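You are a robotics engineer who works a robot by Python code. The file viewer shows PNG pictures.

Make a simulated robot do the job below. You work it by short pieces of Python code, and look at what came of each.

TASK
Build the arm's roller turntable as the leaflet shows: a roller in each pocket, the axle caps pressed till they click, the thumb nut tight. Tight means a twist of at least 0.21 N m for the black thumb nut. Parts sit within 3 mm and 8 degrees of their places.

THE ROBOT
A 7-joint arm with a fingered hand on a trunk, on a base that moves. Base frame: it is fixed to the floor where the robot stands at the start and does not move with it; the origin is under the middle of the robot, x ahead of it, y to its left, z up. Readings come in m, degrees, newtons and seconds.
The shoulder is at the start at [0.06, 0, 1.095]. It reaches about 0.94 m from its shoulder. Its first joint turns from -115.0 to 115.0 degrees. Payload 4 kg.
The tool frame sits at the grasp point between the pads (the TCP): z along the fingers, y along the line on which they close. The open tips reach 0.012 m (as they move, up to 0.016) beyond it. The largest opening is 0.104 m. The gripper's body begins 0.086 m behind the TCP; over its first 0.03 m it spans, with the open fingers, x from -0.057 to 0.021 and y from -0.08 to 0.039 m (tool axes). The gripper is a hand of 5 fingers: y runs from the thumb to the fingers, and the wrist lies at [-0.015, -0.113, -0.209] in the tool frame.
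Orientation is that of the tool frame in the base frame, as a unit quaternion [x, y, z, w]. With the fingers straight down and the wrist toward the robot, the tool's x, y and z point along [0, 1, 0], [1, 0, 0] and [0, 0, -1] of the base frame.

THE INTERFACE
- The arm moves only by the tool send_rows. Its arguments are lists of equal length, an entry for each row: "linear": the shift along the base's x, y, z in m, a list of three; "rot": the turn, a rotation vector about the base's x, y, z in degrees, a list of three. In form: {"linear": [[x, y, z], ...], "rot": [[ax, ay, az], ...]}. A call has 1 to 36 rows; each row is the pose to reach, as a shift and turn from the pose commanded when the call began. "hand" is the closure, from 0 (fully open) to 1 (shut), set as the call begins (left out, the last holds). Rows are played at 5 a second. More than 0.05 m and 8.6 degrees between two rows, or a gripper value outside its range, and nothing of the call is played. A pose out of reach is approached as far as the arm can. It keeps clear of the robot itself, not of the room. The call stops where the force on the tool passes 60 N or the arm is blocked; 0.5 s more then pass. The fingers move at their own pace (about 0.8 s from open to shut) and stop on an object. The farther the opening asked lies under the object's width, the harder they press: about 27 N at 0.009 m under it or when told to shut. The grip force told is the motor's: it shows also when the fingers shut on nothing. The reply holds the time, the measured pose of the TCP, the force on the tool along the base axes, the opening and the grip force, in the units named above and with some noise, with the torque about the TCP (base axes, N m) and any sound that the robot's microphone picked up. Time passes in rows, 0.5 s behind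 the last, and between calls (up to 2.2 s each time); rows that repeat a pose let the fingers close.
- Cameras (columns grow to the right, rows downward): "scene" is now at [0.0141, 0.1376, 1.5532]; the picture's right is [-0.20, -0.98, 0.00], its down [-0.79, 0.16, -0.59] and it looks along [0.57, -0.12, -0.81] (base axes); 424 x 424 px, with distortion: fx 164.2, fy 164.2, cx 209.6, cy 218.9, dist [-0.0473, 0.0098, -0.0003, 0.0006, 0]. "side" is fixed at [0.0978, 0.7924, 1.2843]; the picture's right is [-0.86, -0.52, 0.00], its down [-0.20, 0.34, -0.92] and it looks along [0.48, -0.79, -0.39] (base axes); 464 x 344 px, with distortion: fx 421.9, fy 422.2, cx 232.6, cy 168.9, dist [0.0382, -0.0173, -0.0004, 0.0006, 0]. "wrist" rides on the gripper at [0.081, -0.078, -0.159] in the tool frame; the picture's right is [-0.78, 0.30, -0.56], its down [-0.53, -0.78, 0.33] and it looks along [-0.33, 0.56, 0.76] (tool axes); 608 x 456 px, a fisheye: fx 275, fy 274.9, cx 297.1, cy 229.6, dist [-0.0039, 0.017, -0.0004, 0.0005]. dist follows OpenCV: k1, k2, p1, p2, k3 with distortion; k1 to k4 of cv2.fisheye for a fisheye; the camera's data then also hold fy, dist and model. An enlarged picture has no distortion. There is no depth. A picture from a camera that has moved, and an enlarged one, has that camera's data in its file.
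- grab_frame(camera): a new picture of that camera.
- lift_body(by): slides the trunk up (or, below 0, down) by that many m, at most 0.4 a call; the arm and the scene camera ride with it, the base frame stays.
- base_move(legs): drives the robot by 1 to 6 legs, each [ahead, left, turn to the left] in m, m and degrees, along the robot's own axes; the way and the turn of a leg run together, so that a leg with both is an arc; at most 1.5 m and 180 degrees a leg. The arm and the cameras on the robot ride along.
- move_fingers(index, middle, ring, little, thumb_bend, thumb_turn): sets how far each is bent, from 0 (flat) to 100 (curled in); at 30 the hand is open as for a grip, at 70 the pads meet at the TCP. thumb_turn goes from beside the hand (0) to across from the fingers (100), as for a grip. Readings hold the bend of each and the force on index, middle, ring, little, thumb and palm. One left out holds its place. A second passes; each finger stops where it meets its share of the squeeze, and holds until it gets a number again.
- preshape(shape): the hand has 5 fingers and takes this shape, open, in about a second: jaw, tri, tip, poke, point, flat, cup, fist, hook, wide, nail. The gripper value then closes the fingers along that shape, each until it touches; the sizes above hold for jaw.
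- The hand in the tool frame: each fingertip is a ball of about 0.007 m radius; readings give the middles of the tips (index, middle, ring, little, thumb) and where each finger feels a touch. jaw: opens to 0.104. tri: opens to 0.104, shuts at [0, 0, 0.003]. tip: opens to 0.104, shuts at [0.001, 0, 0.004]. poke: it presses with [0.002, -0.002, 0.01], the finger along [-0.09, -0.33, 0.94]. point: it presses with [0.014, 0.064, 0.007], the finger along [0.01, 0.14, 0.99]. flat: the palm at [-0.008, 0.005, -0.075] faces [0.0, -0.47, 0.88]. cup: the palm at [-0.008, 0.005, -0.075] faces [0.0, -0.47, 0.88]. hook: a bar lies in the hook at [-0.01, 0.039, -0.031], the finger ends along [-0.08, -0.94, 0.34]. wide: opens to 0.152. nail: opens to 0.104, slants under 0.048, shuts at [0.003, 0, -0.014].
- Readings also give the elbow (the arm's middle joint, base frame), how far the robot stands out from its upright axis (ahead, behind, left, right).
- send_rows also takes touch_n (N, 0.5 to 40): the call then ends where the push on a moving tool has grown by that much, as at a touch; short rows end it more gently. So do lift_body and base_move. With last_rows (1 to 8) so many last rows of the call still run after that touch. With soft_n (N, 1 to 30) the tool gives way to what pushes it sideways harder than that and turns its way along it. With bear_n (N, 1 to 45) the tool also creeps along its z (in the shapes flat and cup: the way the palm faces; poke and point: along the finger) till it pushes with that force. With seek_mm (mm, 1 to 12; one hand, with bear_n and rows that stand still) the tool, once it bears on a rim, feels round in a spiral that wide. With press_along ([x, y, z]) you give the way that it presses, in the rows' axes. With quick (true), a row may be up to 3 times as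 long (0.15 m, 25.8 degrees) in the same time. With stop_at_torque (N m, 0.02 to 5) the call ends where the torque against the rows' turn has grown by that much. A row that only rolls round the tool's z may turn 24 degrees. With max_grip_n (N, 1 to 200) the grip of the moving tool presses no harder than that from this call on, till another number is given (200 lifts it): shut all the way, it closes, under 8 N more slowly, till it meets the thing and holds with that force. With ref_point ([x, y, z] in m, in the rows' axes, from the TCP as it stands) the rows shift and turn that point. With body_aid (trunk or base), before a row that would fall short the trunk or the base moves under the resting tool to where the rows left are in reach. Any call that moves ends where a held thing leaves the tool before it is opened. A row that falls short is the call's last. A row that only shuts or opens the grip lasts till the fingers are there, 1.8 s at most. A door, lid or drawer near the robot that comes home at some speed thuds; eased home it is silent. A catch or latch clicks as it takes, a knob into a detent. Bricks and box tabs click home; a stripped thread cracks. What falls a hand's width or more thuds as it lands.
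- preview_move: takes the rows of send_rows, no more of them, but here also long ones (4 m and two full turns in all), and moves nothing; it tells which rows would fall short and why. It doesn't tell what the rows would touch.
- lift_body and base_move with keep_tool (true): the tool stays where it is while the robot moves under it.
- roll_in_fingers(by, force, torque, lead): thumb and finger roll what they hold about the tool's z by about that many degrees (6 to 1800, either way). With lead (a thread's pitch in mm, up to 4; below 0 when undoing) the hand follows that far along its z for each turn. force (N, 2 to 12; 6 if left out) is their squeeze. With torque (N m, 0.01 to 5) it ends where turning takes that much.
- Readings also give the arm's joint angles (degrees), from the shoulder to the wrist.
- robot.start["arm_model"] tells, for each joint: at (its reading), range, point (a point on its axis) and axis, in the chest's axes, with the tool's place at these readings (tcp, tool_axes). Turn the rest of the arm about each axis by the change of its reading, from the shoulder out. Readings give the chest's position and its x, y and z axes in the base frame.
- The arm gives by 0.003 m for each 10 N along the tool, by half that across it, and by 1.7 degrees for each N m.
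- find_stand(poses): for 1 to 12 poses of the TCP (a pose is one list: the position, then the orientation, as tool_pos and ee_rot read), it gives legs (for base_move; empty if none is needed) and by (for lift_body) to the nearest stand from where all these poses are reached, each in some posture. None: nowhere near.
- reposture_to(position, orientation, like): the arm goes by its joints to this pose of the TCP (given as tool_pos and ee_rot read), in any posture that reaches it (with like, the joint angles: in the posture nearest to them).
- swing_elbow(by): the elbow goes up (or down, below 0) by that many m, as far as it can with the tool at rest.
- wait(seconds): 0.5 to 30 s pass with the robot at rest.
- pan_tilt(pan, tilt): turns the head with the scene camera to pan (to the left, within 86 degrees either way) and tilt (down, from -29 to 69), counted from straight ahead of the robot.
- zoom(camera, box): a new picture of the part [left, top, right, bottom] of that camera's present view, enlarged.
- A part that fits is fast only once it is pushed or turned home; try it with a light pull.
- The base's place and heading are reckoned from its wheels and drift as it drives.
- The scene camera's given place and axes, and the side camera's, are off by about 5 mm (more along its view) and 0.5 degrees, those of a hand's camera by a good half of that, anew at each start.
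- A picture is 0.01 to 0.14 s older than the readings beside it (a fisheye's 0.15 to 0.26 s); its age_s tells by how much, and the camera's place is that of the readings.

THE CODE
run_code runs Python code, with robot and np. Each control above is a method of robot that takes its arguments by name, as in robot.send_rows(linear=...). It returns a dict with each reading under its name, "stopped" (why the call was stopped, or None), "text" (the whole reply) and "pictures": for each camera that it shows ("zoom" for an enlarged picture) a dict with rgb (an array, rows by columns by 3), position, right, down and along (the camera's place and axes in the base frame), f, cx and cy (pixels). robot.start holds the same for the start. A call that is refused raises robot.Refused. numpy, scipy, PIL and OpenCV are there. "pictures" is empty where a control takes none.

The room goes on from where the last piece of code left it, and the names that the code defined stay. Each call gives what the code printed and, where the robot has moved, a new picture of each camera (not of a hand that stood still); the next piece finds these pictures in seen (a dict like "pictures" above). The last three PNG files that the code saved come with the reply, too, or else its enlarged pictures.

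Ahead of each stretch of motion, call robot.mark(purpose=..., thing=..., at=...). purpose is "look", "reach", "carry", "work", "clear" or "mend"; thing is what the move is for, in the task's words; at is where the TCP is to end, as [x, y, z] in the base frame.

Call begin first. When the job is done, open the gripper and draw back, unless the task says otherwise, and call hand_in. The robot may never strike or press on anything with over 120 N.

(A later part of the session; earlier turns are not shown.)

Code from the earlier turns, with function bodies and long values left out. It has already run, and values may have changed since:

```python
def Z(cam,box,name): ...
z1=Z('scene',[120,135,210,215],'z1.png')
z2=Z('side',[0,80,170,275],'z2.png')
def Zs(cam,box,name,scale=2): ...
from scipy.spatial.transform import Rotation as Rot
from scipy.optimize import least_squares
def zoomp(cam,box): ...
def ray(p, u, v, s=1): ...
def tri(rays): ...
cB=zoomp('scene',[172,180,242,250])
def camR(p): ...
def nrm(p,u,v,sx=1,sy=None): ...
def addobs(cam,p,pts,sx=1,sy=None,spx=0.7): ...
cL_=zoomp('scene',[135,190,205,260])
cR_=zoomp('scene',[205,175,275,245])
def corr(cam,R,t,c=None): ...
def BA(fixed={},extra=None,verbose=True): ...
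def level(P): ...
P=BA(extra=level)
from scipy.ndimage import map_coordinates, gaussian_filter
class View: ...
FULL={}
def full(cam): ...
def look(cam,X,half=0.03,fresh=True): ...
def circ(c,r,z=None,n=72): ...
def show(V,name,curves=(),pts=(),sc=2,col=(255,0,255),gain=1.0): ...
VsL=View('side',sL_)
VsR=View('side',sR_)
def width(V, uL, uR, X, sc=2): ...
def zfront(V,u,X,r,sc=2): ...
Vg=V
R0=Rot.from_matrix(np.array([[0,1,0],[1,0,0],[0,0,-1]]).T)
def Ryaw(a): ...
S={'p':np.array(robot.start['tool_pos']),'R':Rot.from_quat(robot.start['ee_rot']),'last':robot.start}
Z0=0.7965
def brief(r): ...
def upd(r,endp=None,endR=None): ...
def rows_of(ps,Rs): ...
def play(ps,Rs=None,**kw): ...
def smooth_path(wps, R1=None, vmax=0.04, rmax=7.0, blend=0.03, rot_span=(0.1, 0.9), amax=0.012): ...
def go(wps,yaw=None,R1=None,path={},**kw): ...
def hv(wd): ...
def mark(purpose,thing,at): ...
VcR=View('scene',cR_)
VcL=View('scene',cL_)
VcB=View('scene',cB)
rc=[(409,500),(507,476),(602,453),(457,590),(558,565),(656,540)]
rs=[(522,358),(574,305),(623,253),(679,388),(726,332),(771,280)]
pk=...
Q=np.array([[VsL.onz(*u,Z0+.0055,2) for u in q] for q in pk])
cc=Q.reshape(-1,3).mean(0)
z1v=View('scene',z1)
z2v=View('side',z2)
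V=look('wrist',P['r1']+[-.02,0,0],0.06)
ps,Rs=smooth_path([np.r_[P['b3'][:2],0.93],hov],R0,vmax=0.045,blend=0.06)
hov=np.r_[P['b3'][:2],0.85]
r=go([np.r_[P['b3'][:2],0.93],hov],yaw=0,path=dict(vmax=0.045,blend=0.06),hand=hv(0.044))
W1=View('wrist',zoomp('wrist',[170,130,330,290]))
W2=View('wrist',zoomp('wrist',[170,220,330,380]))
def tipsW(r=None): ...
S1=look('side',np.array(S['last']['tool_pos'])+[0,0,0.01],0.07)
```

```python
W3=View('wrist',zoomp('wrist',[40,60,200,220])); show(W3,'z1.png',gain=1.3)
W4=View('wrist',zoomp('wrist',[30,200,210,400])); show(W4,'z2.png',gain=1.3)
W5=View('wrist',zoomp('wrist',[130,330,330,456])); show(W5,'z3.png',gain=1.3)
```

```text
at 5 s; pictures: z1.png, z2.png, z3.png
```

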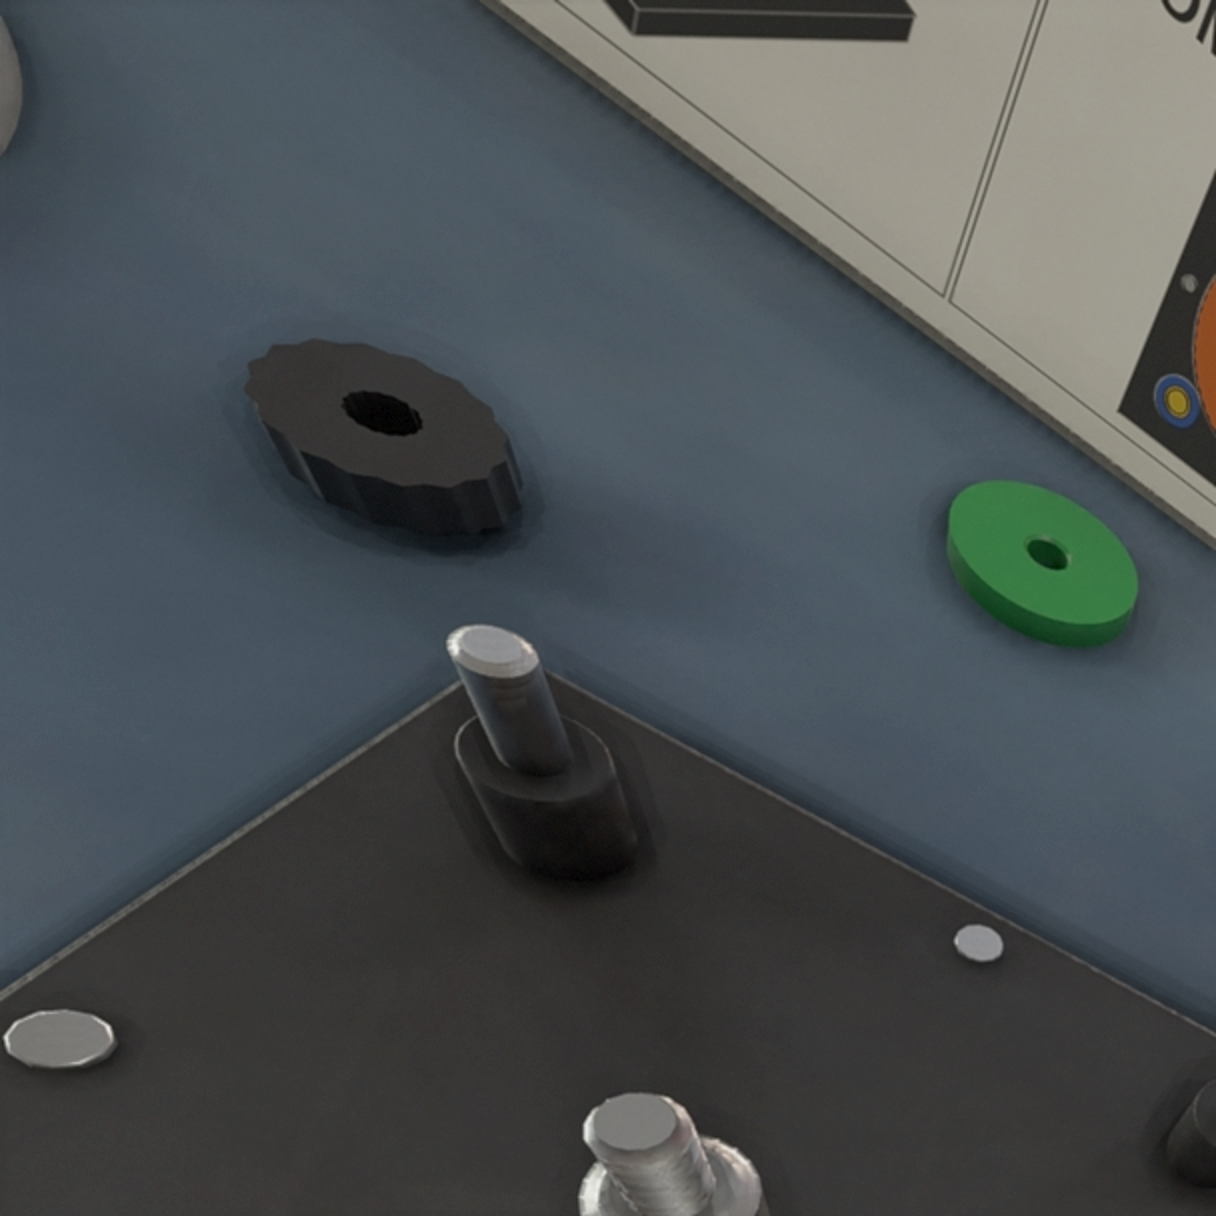

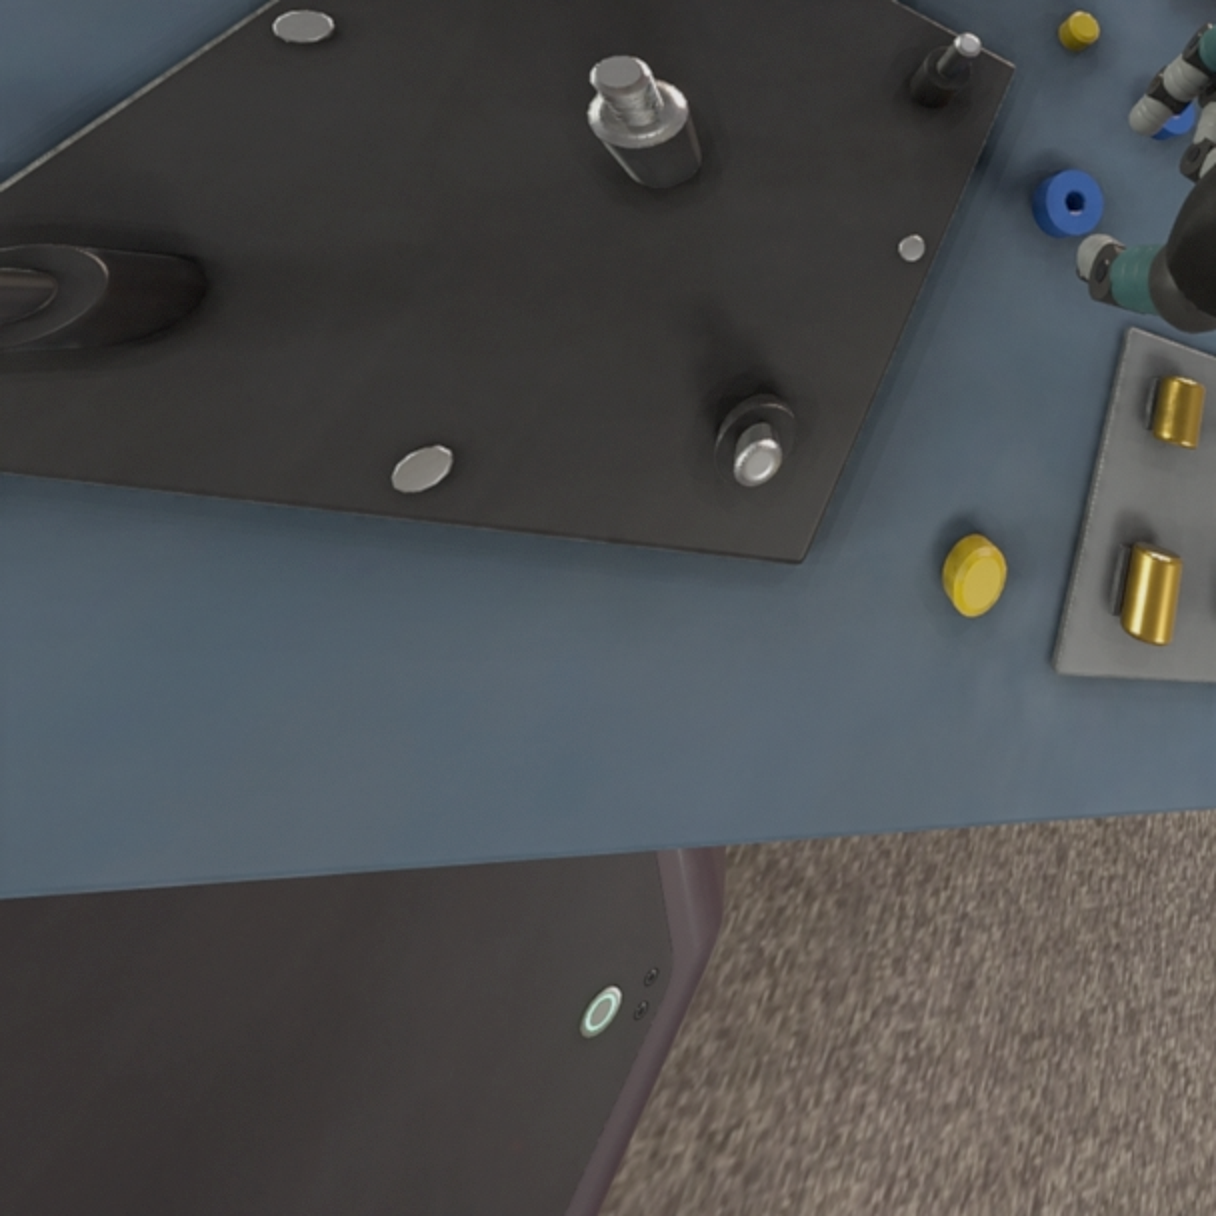

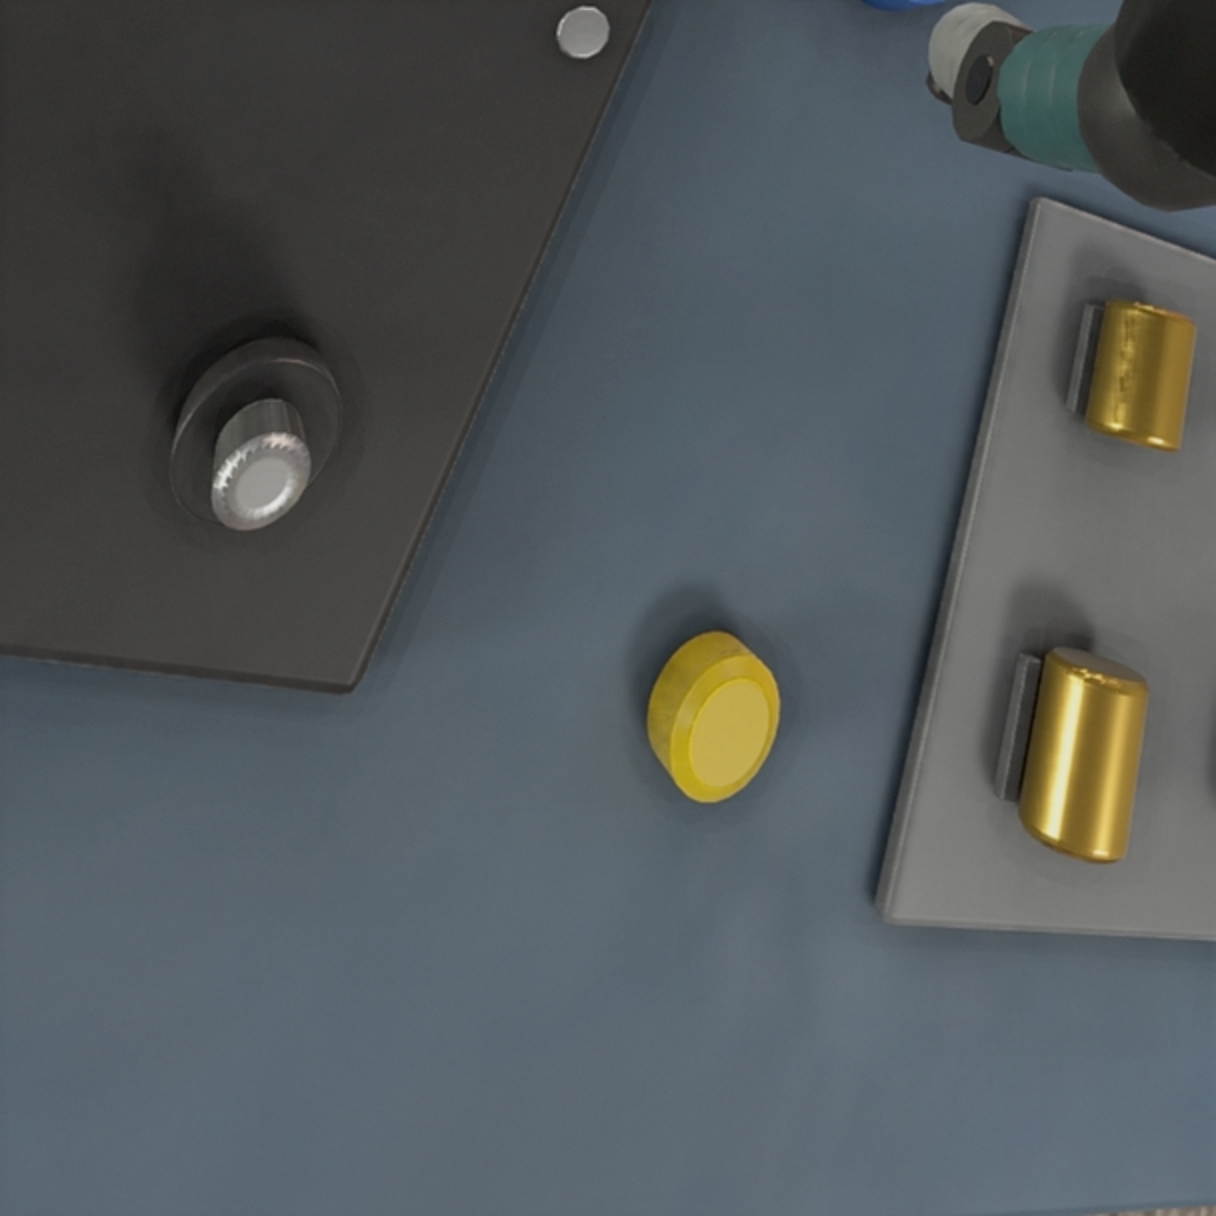

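```python
addobs('wrist',W1.p,dict(b1=(651,215),y1=(817,558),pFR=(405,622),cFR=(569,707),tipI0=(1027,890)),2,spx=1.5)
addobs('wrist',W2.p,dict(b3=(791,452),sR=(255,604),tFL=(965,864),tipI0=(1024,177)),2,spx=1.5)
addobs('wrist',W3.p,dict(nut=(382,413),green=(1048,552),pFL=(491,646),sF=(979,942),sL=(60,1038),pC=(635,1123)),2,spx=1.5)
addobs('wrist',W4.p,dict(sN=(422,469),pC=(618,73),sL=(303,26)),2,spx=1.0)
addobs('wrist',W5.p,dict(pNR=(262,484),y2=(729,732),sR=(583,32),cNR=(352,692),tNL=(884,921)),2,spx=1.5)
addobs('side',S1.p,dict(tipI0=(336,382),tipT0=(565,436),pFR=(235,476),pC=(359,509),pNR=(734,581),y1=(83,516),b2=(266,432),b3=(453,548),sR=(512,681)),2,spx=1.0)
addobs('side',Vg.p,dict(green=(467,346),nut=(543,559),b1=(834,150)),2,spx=0.7)
tw=tipsW(); FIX={'tipI0':tw[0],'tipT0':tw[4]}
P0=dict(P); P.update(BA(fixed=FIX,extra=level))
for k,v in P.items(): print(k,v,(v-P0.get(k,v))*1000)
```

```text
side [-0.0238 -0.2441 -0.2957] [ 2.4459 -2.325   3.5509]
scene [ 0.4599  0.0485 -0.0184] [ 5.4639 -3.1206  4.3846]
wrist [ 0.0713 -0.2597 -0.1169] [-0.7564  1.5364  1.1111]
rms 0.494715959009902 [('wrist', 'tFL', 2.8)]
b1 [ 0.6983 -0.0013  0.8138] [-5.921   0.7484  3.4131]
b2 [ 0.6563 -0.1019  0.8138] [-5.288   1.4589  3.4819]
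b3 [ 0.589  -0.071   0.8137] [-4.7443  0.9631  3.4998]
b4 [0.48   0.1722 0.8139] [-3.7527 -1.2736  3.4784]
cFL [0.6141 0.1372 0.8111] [-4.895  -0.6297  3.4742]
cFR [ 0.628  -0.0243  0.8111] [-4.7949  0.7762  3.4892]
cNL [0.4528 0.1225 0.8109] [-3.4974 -1.0307  3.4793]
cNR [ 0.4671 -0.0383  0.8111] [-3.4782  0.1098  3.4471]
cage [0.6175 0.2943 0.8178] [-5.0918 -1.6457  3.6307]
green [0.7137 0.1044 0.8084] [-6.5698 -0.2502  3.9469]
nut [0.6371 0.1728 0.8156] [-5.3616 -1.02    3.5245]
orange [ 0.6718 -0.1989  0.8237] [-5.6067  2.5427  3.4512]
pC [0.5407 0.0492 0.8825] [-4.1734 -0.4442  3.1593]
pFL [0.5907 0.1091 0.8554] [-4.558  -0.4629  3.2967]
pFR [ 0.6004 -0.0007  0.8554] [-4.4767  0.1208  3.3314]
pNL [0.4811 0.0992 0.8554] [-3.6452 -0.8755  3.2458]
pNR [ 0.4907 -0.0104  0.8555] [-3.8318 -0.2861  3.4004]
sF [0.6133 0.056  0.8135] [-4.9324 -0.0275  3.4482]
sL [0.5343 0.122  0.8136] [-4.2447 -0.7931  3.4569]
sN [0.4682 0.0431 0.8136] [-3.5567 -0.4578  3.4483]
sR [ 0.5471 -0.0229  0.8135] [-4.3789  0.3039  3.474 ]
tFL [ 0.5573 -0.1194  0.8036] [-4.9469  2.3428  3.843 ]
tFR [ 0.5706 -0.2676  0.8039] [-4.7219  3.1309  3.922 ]
tNL [ 0.4552 -0.1284  0.8038] [-3.7148  1.0435  3.951 ]
tNR [ 0.4687 -0.2768  0.8041] [-3.7164  2.8151  3.9294]
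teal [0.4679 0.3077 0.8505] [-3.6779 -2.2056  3.3076]
y1 [ 0.6673 -0.0431  0.8124] [-5.216  0.85   3.795]
y2 [ 0.4724 -0.089   0.8122] [-3.5357  0.5044  3.6699]
y3 [0.699  0.3506 0.8124] [-5.8986 -1.8859  3.7012]
y4 [0.5561 0.3777 0.8124] [-4.6245 -2.3472  3.7135]
r0 [ 0.5396 -0.1478  0.8099] [0. 0. 0.]
r1 [ 0.5447 -0.1988  0.8089] [0. 0. 0.]
r2 [ 0.5488 -0.2485  0.8094] [0. 0. 0.]
r3 [ 0.4853 -0.1533  0.81  ] [0. 0. 0.]
r4 [ 0.4902 -0.2041  0.8092] [0. 0. 0.]
r5 [ 0.4946 -0.2544  0.809 ] [0. 0. 0.]
tipI0 [ 0.6207 -0.073   0.8452] [0. 0. 0.]
tipT0 [ 0.563  -0.0737  0.8458] [0. 0. 0.]
at 5 s; pictures: none, as the robot has not moved
```

```python
Z0=0.800
def sync():
    r=robot.grab_frame(camera='wrist'); FULL['wrist']=View('wrist',r['pictures']['wrist'])
    if 'tool_pos' in r: S['last']=r
    S['p']=np.array(S['last']['tool_pos']); return r
r=sync(); print(r['text'])
tgt=np.r_[P['b3'][:2]+[0.0008,-0.0003],0.8128]
mark('reach','blue roller',tgt)
r=go([tgt+[0,0,0.015],tgt],path=dict(vmax=0.012,amax=0.006,blend=0.01),touch_n=4); brief(r)
r=sync(); brief(r)
V=look('wrist',P['b3'],0.035); show(V,'z1.png',pts=list(tipsW())+[P['b3']],curves=[circ(P['b3'],.013),circ(P['b3'],.013,Z0)])
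V=look('side',P['b3'],0.035); show(V,'z2.png',pts=list(tipsW())+[P['b3']])
```

```text
taken
{'stopped': None, 'time_s': 7.1, 'tool_pos': [0.5902, -0.0705, 0.8136], 'ft_force': [0.0, -0.1, -0.1], 'moment': [0.04, -0.01, 0.01], 'gripper_width': 0.0434, 'gripper_force': 0.1, 'finger forces': [0.1, 0.0, 0.0, 0.0, 0.0, 0.1], 'joint angles': [28.7, 49.9, 21.4, 104.2, 30.3, -9.0, -51.2]}
  rpy [-0.16  0.16 -0.  ] cmd [ 0.5898 -0.0713  0.8128] tips [0.0007, 0.028, 0.0036] [0.0, -0.0297, 0.0032]
  extra {"joints allow a turn about the tool's z of": [350.0, -190.0]}
{'stopped': None, 'time_s': None, 'tool_pos': None, 'ft_force': None, 'moment': None, 'gripper_width': None, 'gripper_force': None, 'finger forces': None, 'joint angles': None}
Traceback (most recent call last):
  File "code15", line 11, in <module>
    r=sync(); brief(r)
              ~~~~~^^^
  File "code9", line 9, in brief
    e=(Rot.from_quat(r['ee_rot'])*R0.inv()).as_euler('xyz',degrees=True); print('  rpy',e.round(2),'cmd',S['p'],'tips',r['fingertips'][0],r['fingertips'][4])
                     ~^^^^^^^^^^
KeyError: 'ee_rot'
at 7 s; pictures: scene, wrist, side
```

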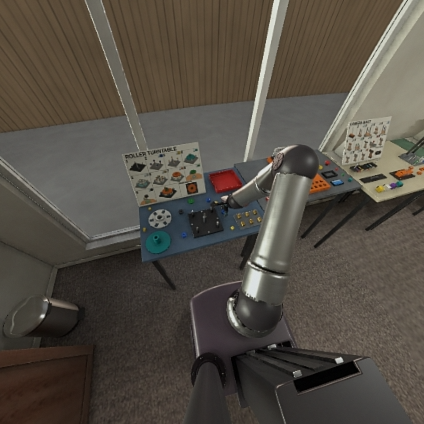

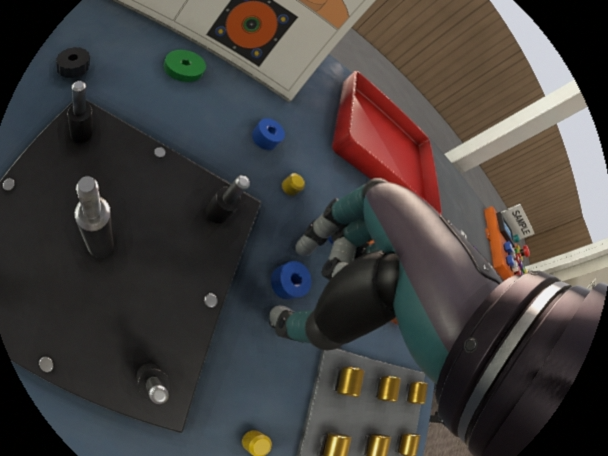

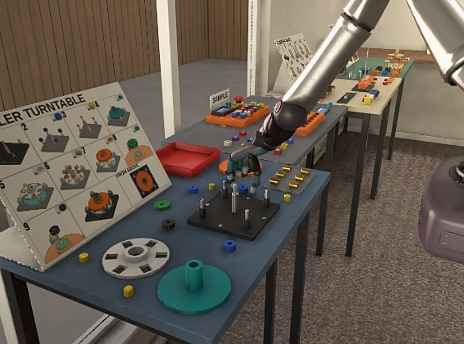

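```python
def tool_from(p):
    return camR(p),np.array(p['position'])
r=S['last']; print(r['tool_pos'],r['ee_rot'])
pw=full('wrist').p; print(pw['position'],pw['right'],pw['down'],pw['along'])
for nm,pp,tp,q in [('start',robot.start['pictures']['wrist'],robot.start['tool_pos'],robot.start['ee_rot']),('hov',W1.p,[0.5927,-0.0737,0.8489],[0.707,0.707,-0.002,0]),('now',pw,r['tool_pos'],r['ee_rot']),('reply',r['pictures']['wrist'],r['tool_pos'],r['ee_rot']) if 'wrist' in r['pictures'] else ('now',pw,r['tool_pos'],r['ee_rot'])]:
    Rc=camR(pp); print(nm,Rc.T@(np.array(tp)-pp['position'])*1000,(Rot.from_quat(q).inv()*Rot.from_matrix(Rc)).as_rotvec(degrees=True))
V=look('wrist',P['b3'],0.035); show(V,'z1.png',pts=list(tipsW())+[P['b3']],curves=[circ(P['b3'],.013),circ(P['b3'],.013,Z0)])
V=look('side',P['b3'],0.035); show(V,'z2.png',pts=list(tipsW())+[P['b3']])
```

```text
[0.5902, -0.0705, 0.8136] [0.707, 0.707, -0.002, 0.0]
[0.5117 0.011  0.9721] [ 0.2978 -0.7758  0.5563] [-0.777  -0.5356 -0.3309] [ 0.5547 -0.3337 -0.7623]
start [ -2.5759  34.6489 190.5374] [-38.5717  38.5713 143.6597]
hov [ -1.9094  35.9084 191.7369] [-38.4062  38.6777 143.7044]
now [ -1.57    35.1056 191.5513] [-38.411   38.6254 143.6391]
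now [ -1.57    35.1056 191.5513] [-38.411   38.6254 143.6391]
at 7 s; pictures: z1.png, z2.png
```

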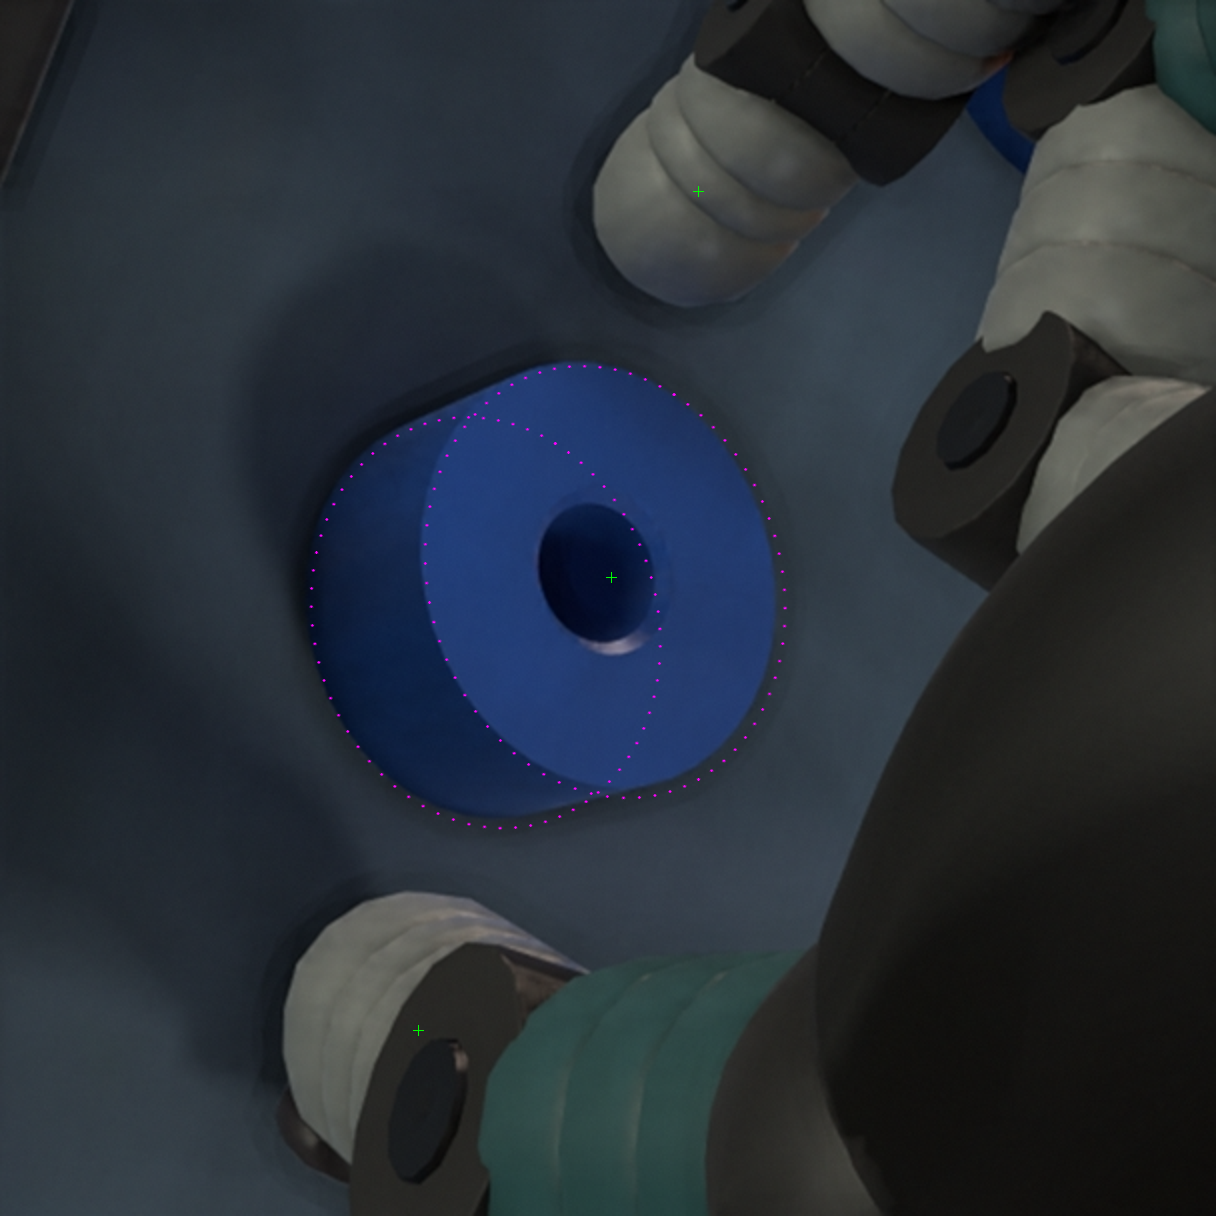

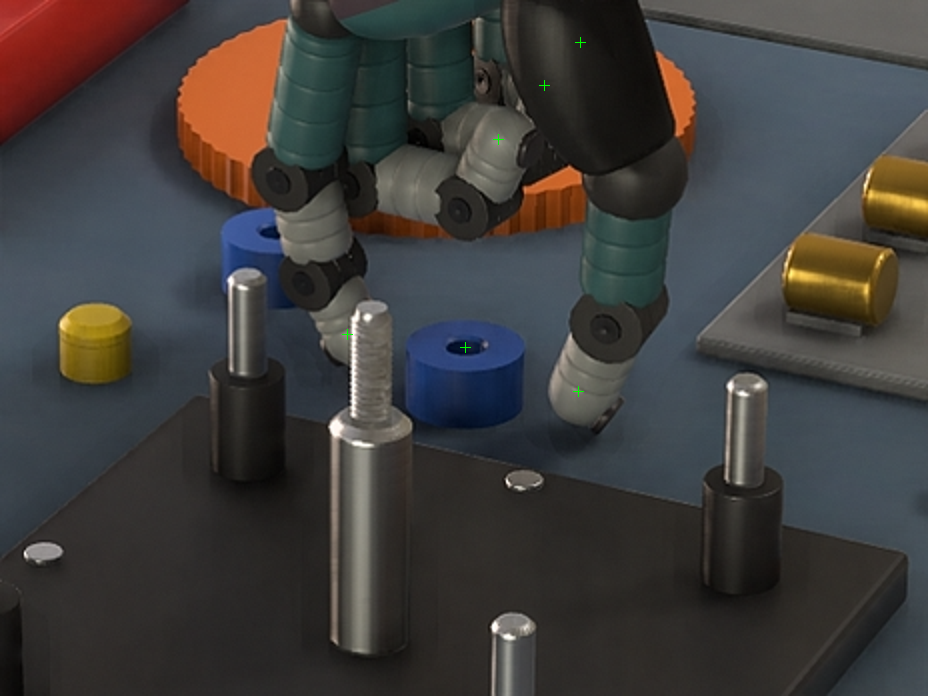

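```python
VT=np.array([-2.1,35.0,191.25])/1000
RTC=Rot.from_rotvec([-38.45,38.62,143.67],degrees=True)
def toolpose(p=None):
    p=p or full('wrist').p
    Rc=camR(p); return np.array(p['position'])+Rc@VT, Rot.from_matrix(Rc)*RTC.inv()
def sync():
    S['p'],Rm=toolpose(); S['Rm']=Rm; return S['p']
def rpy(R): return (R*R0.inv()).as_euler('xyz',degrees=True).round(2)
def tipsW():
    p,R=toolpose(FULL['wrist'].p); return p+R.apply(np.array(S['last']['fingertips']))
def brief(r):
    ks=['stopped','time_s','tool_pos','ft_force','moment','gripper_width','gripper_force','finger forces','joint angles']
    print(' '.join(f"{k}={r.get(k)}" for k in ks),'tips',r['fingertips'][0],r['fingertips'][4])
    known=set(robot.start.keys())|{"joints allow a turn about the tool's z of"}
    ex={k:v for k,v in r.items() if k not in known}
    if ex: print('  extra',ex)
print(sync(),rpy(S['Rm']))
mark('reach','blue roller',S['p'])
r=play([S['p']],hand=1.0,max_grip_n=10); brief(r)
print(sync(),rpy(S['Rm']))
Va=look('wrist',P['b3'],0.03); show(Va,'z1.png',pts=list(tipsW())+[P['b3']],curves=[circ(P['b3'],.013),circ(P['b3'],.013,Z0)])
```

```text
[ 0.59   -0.0699  0.8136] [-0.15  0.17  0.04]
stopped=None time_s=9.0 tool_pos=[0.59, -0.0702, 0.8138] ft_force=[0.5, -0.1, -0.6] moment=[-0.01, -0.02, -0.01] gripper_width=0.0225 gripper_force=9.6 finger forces=[9.1, 0.1, 0.0, 0.0, 9.2, 0.1] joint angles=[28.6, 49.9, 21.4, 104.2, 30.3, -9.0, -51.2] tips [0.0002, 0.0162, 0.0042] [0.0001, -0.0197, 0.0036]
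  extra {'mean force': [-0.07, -0.05, 0.2], 'touch': [[0.0004, 0.0116, 0.0041], None, None, None, [-0.0001, -0.0136, 0.0028]]}
[ 0.5898 -0.0696  0.8138] [-0.14  0.16  0.05]
at 9 s; pictures: scene, wrist, side, z1.png
```

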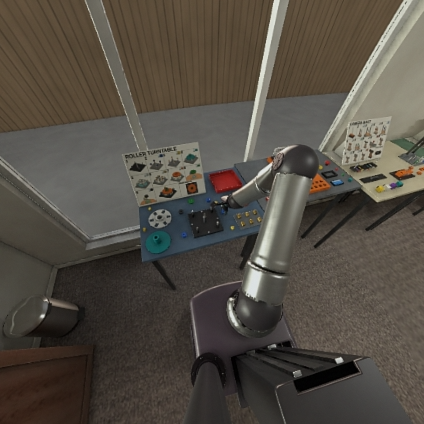

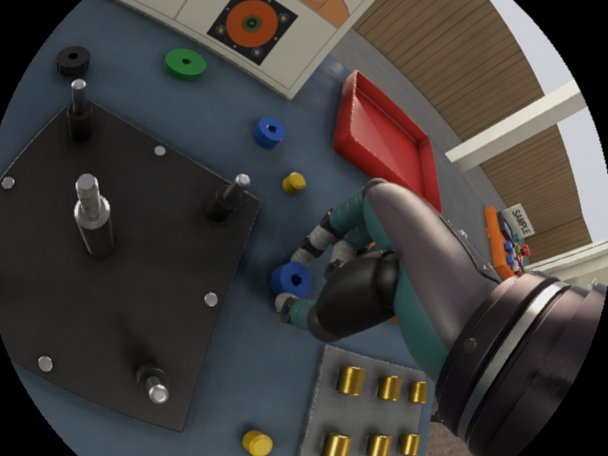

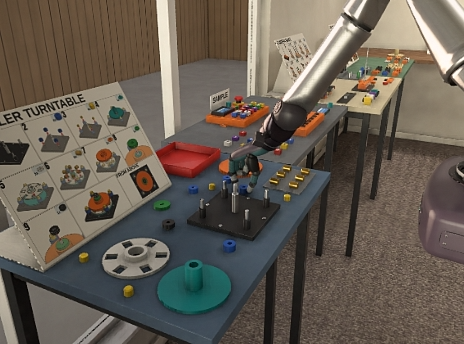

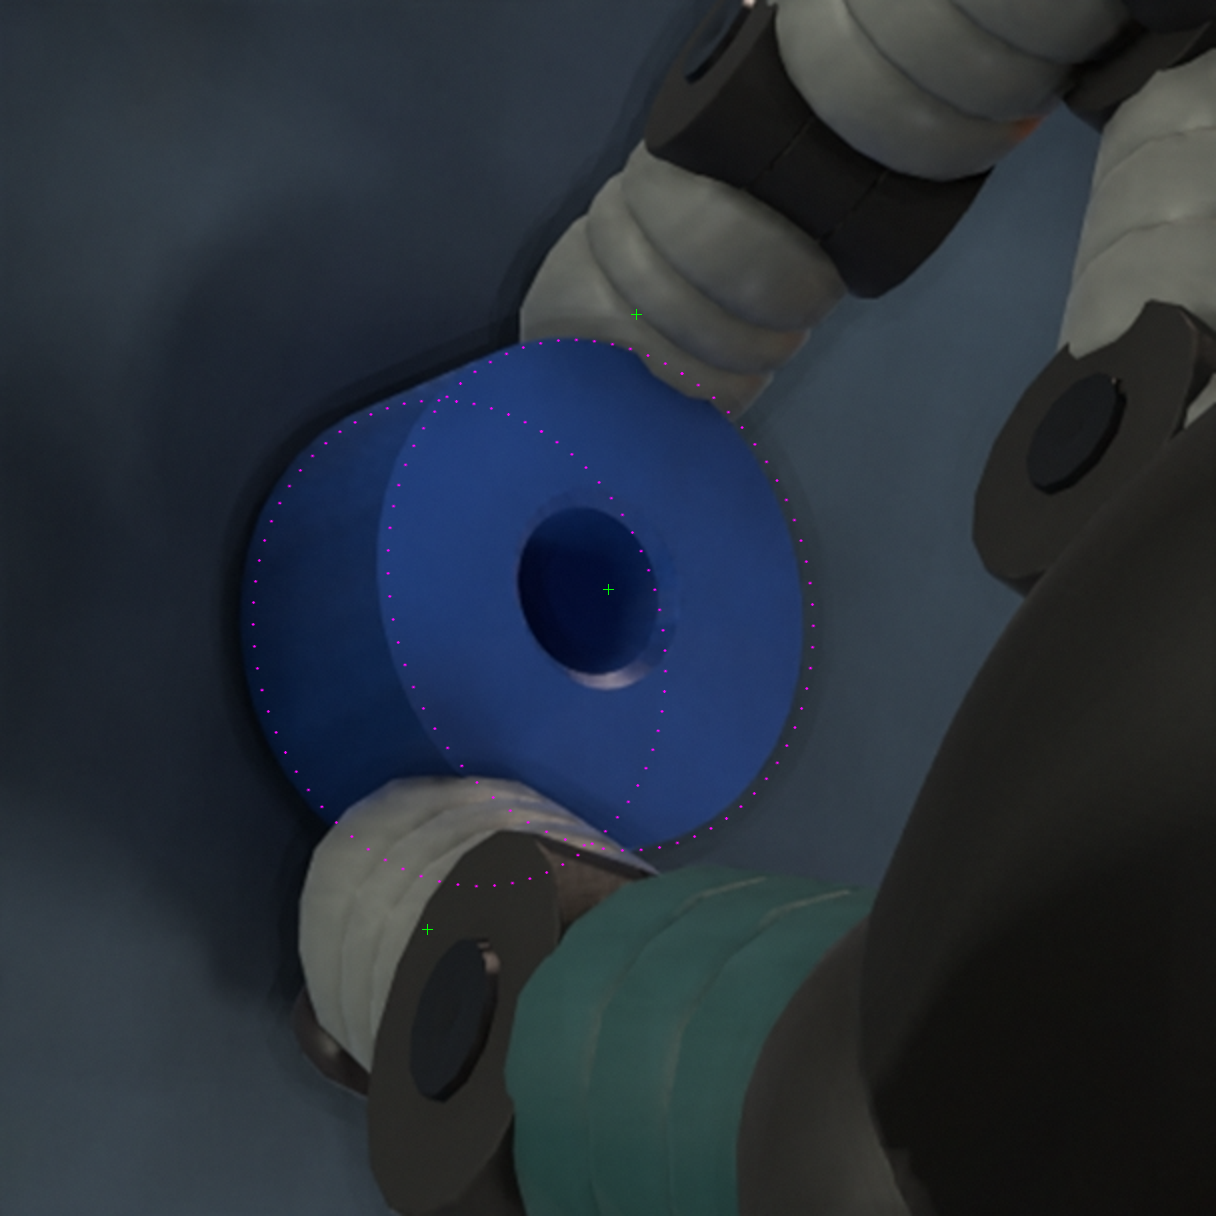

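```python
def frame(ax):
    ax=np.array(ax,float); ax/=np.linalg.norm(ax); u=np.cross([0,1,0],ax) if abs(ax[1])<.9 else np.cross([0,0,1],ax); u/=np.linalg.norm(u); return u,np.cross(ax,u),ax
def cyl_edges(c,ax,parts,campos,n=90):
    # c: origin on the axis; parts: list of (kind,r,h0,h1): 'top' full circle at h0, 'low' near arc at h0, 'far' far arc, 'side' silhouettes h0..h1
    u,v,w_=frame(ax); d=campos-c; a0=np.arctan2(d@v,d@u); rho=np.hypot(d@u,d@v); out=[];tan=[]
    for kind,r,h0,h1 in parts:
        half=np.arccos(min(1,r/rho)) if rho>r else 0.0
        if kind in('top','low','far'):
            a={'top':a0+np.linspace(0,2*np.pi,n,endpoint=False),'low':a0+np.linspace(-half,half,n//2),'far':a0+np.linspace(half,2*np.pi-half,n//2)}[kind]
            out.append(c+h0*w_+r*(np.outer(np.cos(a),u)+np.outer(np.sin(a),v))); tan.append(-np.outer(np.sin(a),u)+np.outer(np.cos(a),v))
        else:
            for a in (a0-half,a0+half):
                h=np.linspace(h0,h1,n//8); out.append(c+np.outer(h,w_)+r*(np.cos(a)*u+np.sin(a)*v)); tan.append(np.tile(w_,(len(h),1)))
    return np.vstack(out),np.vstack(tan)
def prep(V,gam=0.6):
    if not hasattr(V,'g'): V.g=[gaussian_filter((V.rgb[...,i]/255.)**gam*255,0.8) for i in range(3)]
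    return V.g
def edgefit(views,model,x0,prior,search=(14,8,5,3,3),thr=1.2,mask=None):
    # model(x,campos)->points,tangents ; prior: sigma per parameter
    x=np.array(x0,float); x0=np.array(x0,float); prior=np.array(prior,float)
    for sr in search:
        data=[]
        for V in views:
            g=prep(V); cp=V.pose()[1]; X,T=model(x,cp); uv=V.proj(X); t=V.proj(X+T*1e-4)-uv; t/=np.linalg.norm(t,axis=1)[:,None]+1e-12; nn=np.c_[-t[:,1],t[:,0]]
            k=V.f/np.linalg.norm(X.mean(0)-cp)*1e-3   # px per mm
            srv=max(2.5,sr*k/8); s=np.arange(-srv-1,srv+1.01,0.5)
            prof=0
            for dt in (-1.5,0,1.5):
                q=uv[:,None,:]+nn[:,None,:]*s[None,:,None]+t[:,None,:]*dt
                prof=prof+np.stack([map_coordinates(c,[q[...,1],q[...,0]],order=1,mode='nearest') for c in g],-1)/3
            gr=np.linalg.norm(prof[:,2:]-prof[:,:-2],axis=2); ss=s[1:-1]
            pk=(gr[:,1:-1]>=gr[:,:-2])&(gr[:,1:-1]>=gr[:,2:])
            sc=np.sqrt(gr[:,1:-1])*pk*np.exp(-0.5*(ss[1:-1]/srv)**2); j=sc.argmax(1)+1; I=np.arange(len(j))
            a,b,c=gr[I,j-1],gr[I,j],gr[I,j+1]; off=ss[j]+0.5*np.clip(0.5*(a-c)/(a-2*b+c-1e-9),-1,1)
            H,W=V.rgb.shape[:2]; ok=(b>thr)&(sc.max(1)>0)&(uv[:,0]>2)&(uv[:,0]<W-3)&(uv[:,1]>2)&(uv[:,1]<H-3)
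            if mask: ok&=mask(V,uv,nn,off)
            data.append((V,cp,uv+nn*off[:,None],nn,ok))
        def res(xx):
            r=[((V.proj(model(xx,cp)[0])-e)*nn).sum(1)[ok] for V,cp,e,nn,ok in data]
            return np.concatenate(r+[(xx-x0)/prior*1.0])
        s_=least_squares(res,x,loss='cauchy',f_scale=max(0.7,sr/5),x_scale=prior); x=s_.x
    r=res(x)[:-len(x)]; return x,(int((np.abs(r)<1).sum()),len(r),round(float(np.median(np.abs(r))),2))
def cylmodel(parts):
    def m(x,cp):
        sc=x[5] if len(x)>5 else 0
        return cyl_edges(x[:3],[x[3],x[4],1],[(k,r+sc,a,b) for k,r,a,b in parts],cp)
    return m
BLUE=[('top',.013,0,0),('low',.013,-.014,0),('side',.013,-.013,-.001)]
def fitcyl(views,parts,c,sig=(.005,.005,.0001,.001,.001,.0005),tilt=(0,0),**kw):
    x,q=edgefit(views,cylmodel(parts),np.r_[c,tilt,0],sig,**kw); return x,q
def overlay(V,name,items,gain=1.0,pts=(),sc=2):
    cp=V.pose()[1]; return show(V,name,curves=[cylmodel(pp)(x,cp)[0] for pp,x in items],gain=gain,pts=pts,sc=sc)
x,q=fitcyl([Va],BLUE,P['b3']+[0,0,.0003]); print(x*1000,q)
x,q=fitcyl([Va],BLUE,x[:3],sig=(.005,.005,.0001,.1,.1,.0005)); print(x*1000,q)
inh=S['Rm'].inv().apply(x[:3]-S['p']); print('in hand',inh*1000)
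tgt=np.r_[P['pNR'][:2]-(x[:2]-S['p'][:2]),0.8555+0.004+0.0138]
mark('carry','blue roller',tgt-[0,0,0.026])
r=go([np.r_[S['p'][:2],0.885],np.r_[tgt[:2],0.887],tgt],path=dict(vmax=0.03,amax=0.008,blend=0.03)); brief(r)
print(tgt,sync(),rpy(S['Rm']))
c=S['p']+S['Rm'].apply(inh)
Va=look('wrist',c-[0,0,.015],0.035); Vb=look('side',c-[0,0,.015],0.03)
x,q=fitcyl([Va,Vb],BLUE,c,sig=(.005,.005,.005,.1,.1,.0005)); print(c*1000,x*1000,q)
PIN=[('top',.0027,0,0),('side',.004,-.021,-.002),('top',.008,-.022,0),('side',.008,-.042,-.023),('low',.008,-.0435,0)]
xp=np.r_[P['pNR'],0,0,0]
overlay(Va,'z1.png',[(BLUE,x),(PIN,xp)],gain=1.4); overlay(Vb,'z2.png',[(BLUE,x),(PIN,xp)]);
```

```text
[588.6004 -70.247  814.0406  -9.1356  -2.9601  -0.0571] (126, 144, 0.16)
[588.6045 -70.2543 814.0315  -9.5002  -3.8752  -0.0571] (128, 144, 0.16)
in hand [-0.649  -1.1879 -0.2538]
stopped=None time_s=11.4 tool_pos=[0.4926, -0.01, 0.8733] ft_force=[1.2, -0.1, -1.5] moment=[0.03, -0.01, 0.0] gripper_width=0.0227 gripper_force=10.1 finger forces=[9.2, 0.0, 0.1, 0.0, 9.2, 0.0] joint angles=[29.1, 32.3, 27.8, 125.9, 34.9, -15.0, -46.7] tips [0.0002, 0.0162, 0.0042] [0.0001, -0.0197, 0.0036]
  extra {'touch': [[-0.0002, 0.0128, 0.0041], None, None, None, [0.0003, -0.014, 0.0027]]}
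[ 0.4919 -0.0098  0.8733] [ 0.4922 -0.0089  0.8743] [-0.23  0.11 -0.04]
[491.0065  -9.52   874.5215] [491.2658  -8.992  875.0387  -2.32    -4.7704  -0.1121] (193, 283, 0.45)
at 11 s; pictures: scene, wrist, side, z1.png, z2.png
```

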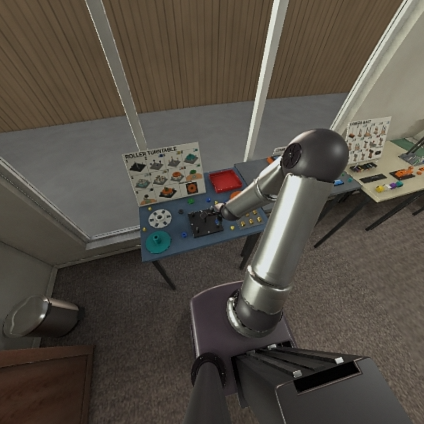

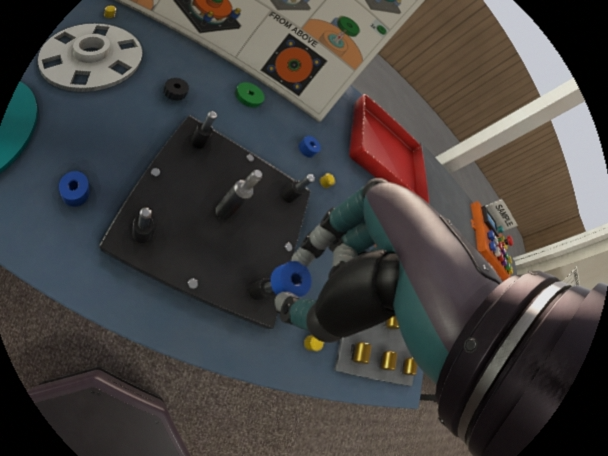

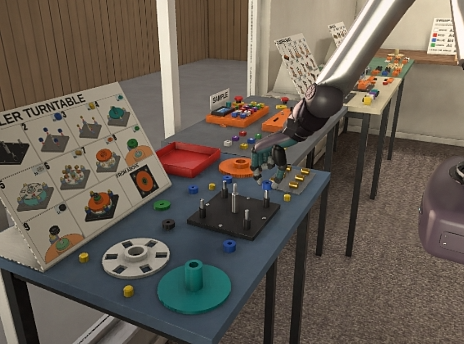

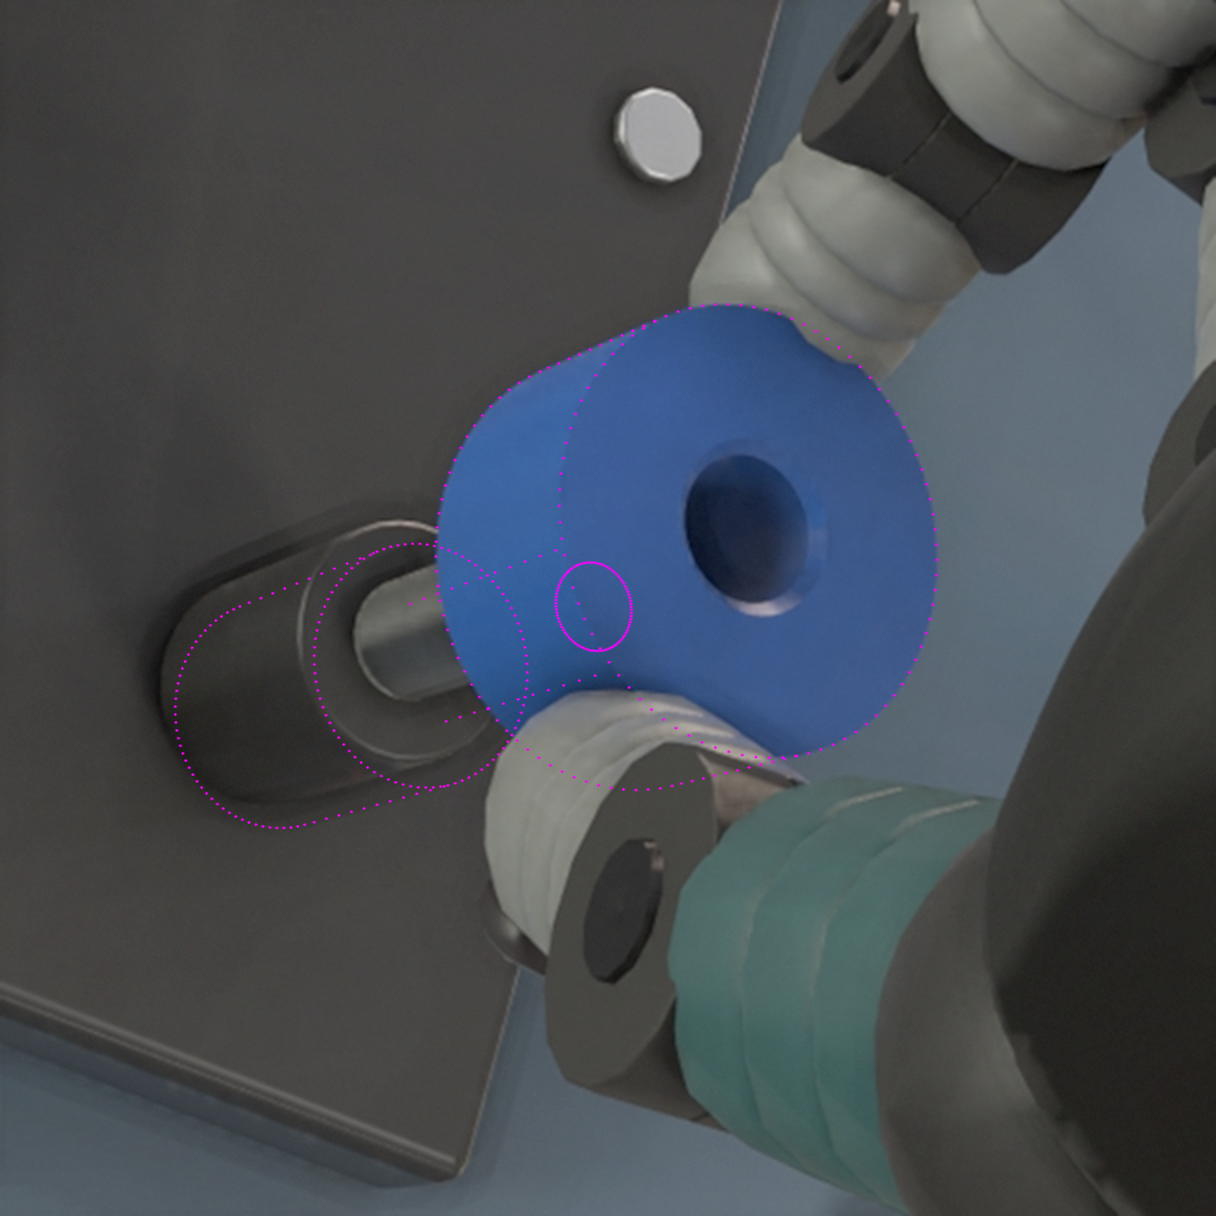

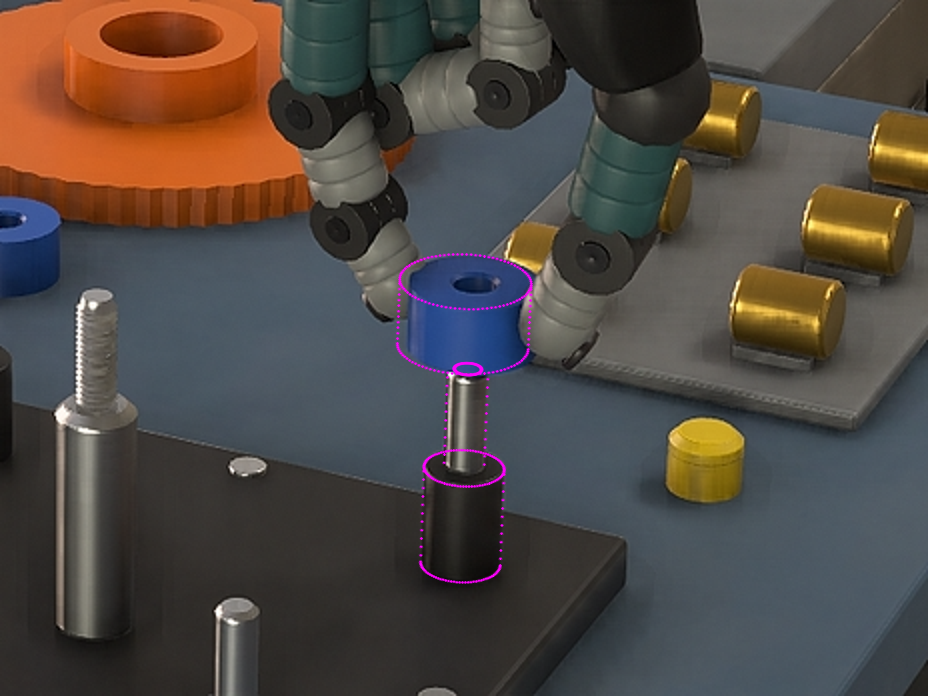

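```python
class Grp:
    def __init__(s,c): s.c=np.array(c); s.d=np.zeros(6)
def _pose(s):
    R,t=corr(s.cam,s.Rn,s.tn); g=getattr(s,'grp',None)
    if g is not None:
        Q=Rot.from_rotvec(g.d[3:]).as_matrix(); R=Q@R; t=g.c+Q@(t-g.c)+g.d[:3]
    return R,t
View.pose=_pose
pins=np.array([P[k] for k in ('pFL','pNL','pNR','pFR')]); scr=np.array([P[k] for k in ('sF','sL','sN','sR')]); cor=np.array([P[k] for k in ('cFL','cNL','cNR','cFR')])
C=np.vstack([pins,scr]).mean(0)[:2]
def pol(q,a0):
    d=q[:,:2]-C; return np.linalg.norm(d,axis=1),(np.degrees(np.arctan2(d[:,1],d[:,0]))-a0-90*np.arange(4)+180)%360-180
print(C,P['pC'],pol(pins,45),pol(scr,0),pol(cor,45))
PL=dict(c=C.copy(),th=4.95,Rp=0.0778,Rs=0.0729,h=0.081,zt=0.812,zs=0.8335,zp=0.8555,zc=0.8825,zcs=0.8575)
def plate_pt(r,a,z): a=np.radians(a+PL['th']); return np.array([PL['c'][0]+r*np.cos(a),PL['c'][1]+r*np.sin(a),z])
def pin_pt(i): return plate_pt(PL['Rp'],45+90*i,PL['zp'])
PINI={'FL':0,'NL':1,'NR':2,'FR':3}
zs=[look('wrist',plate_pt(PL['Rp'],45+90*i,0.835),0.035,fresh=False) for i in (0,1,3)]+[look('wrist',plate_pt(0,0,0.85),0.045,fresh=False)]
for i,V in enumerate([zs[1],zs[3]]): show(V,'z%d.png'%(i+1),gain=1.5,pts=[pin_pt(j) for j in range(4)]+[plate_pt(0,0,PL['zc'])]+[plate_pt(PL['Rs'],90*j,0.8135) for j in range(4)])
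V=look('side',plate_pt(0,0,0.85),0.045); show(V,'z3.png',gain=1.5,pts=[pin_pt(j) for j in range(4)]+[plate_pt(0,0,PL['zc'])]+[plate_pt(PL['Rs'],90*j,0.8135) for j in range(4)]);
```

```text
[0.5407 0.0494] [0.5407 0.0492 0.8825] (array([0.0778, 0.0777, 0.078 , 0.078 ]), array([5.0514, 5.1469, 5.1132, 4.9588])) (array([0.0729, 0.0728, 0.0728, 0.0726]), array([5.1919, 5.0544, 4.9341, 5.0222])) (array([0.1144, 0.1144, 0.1145, 0.1142]), array([5.1062, 5.2817, 4.9755, 4.8034]))
at 11 s; pictures: z1.png, z2.png, z3.png
```

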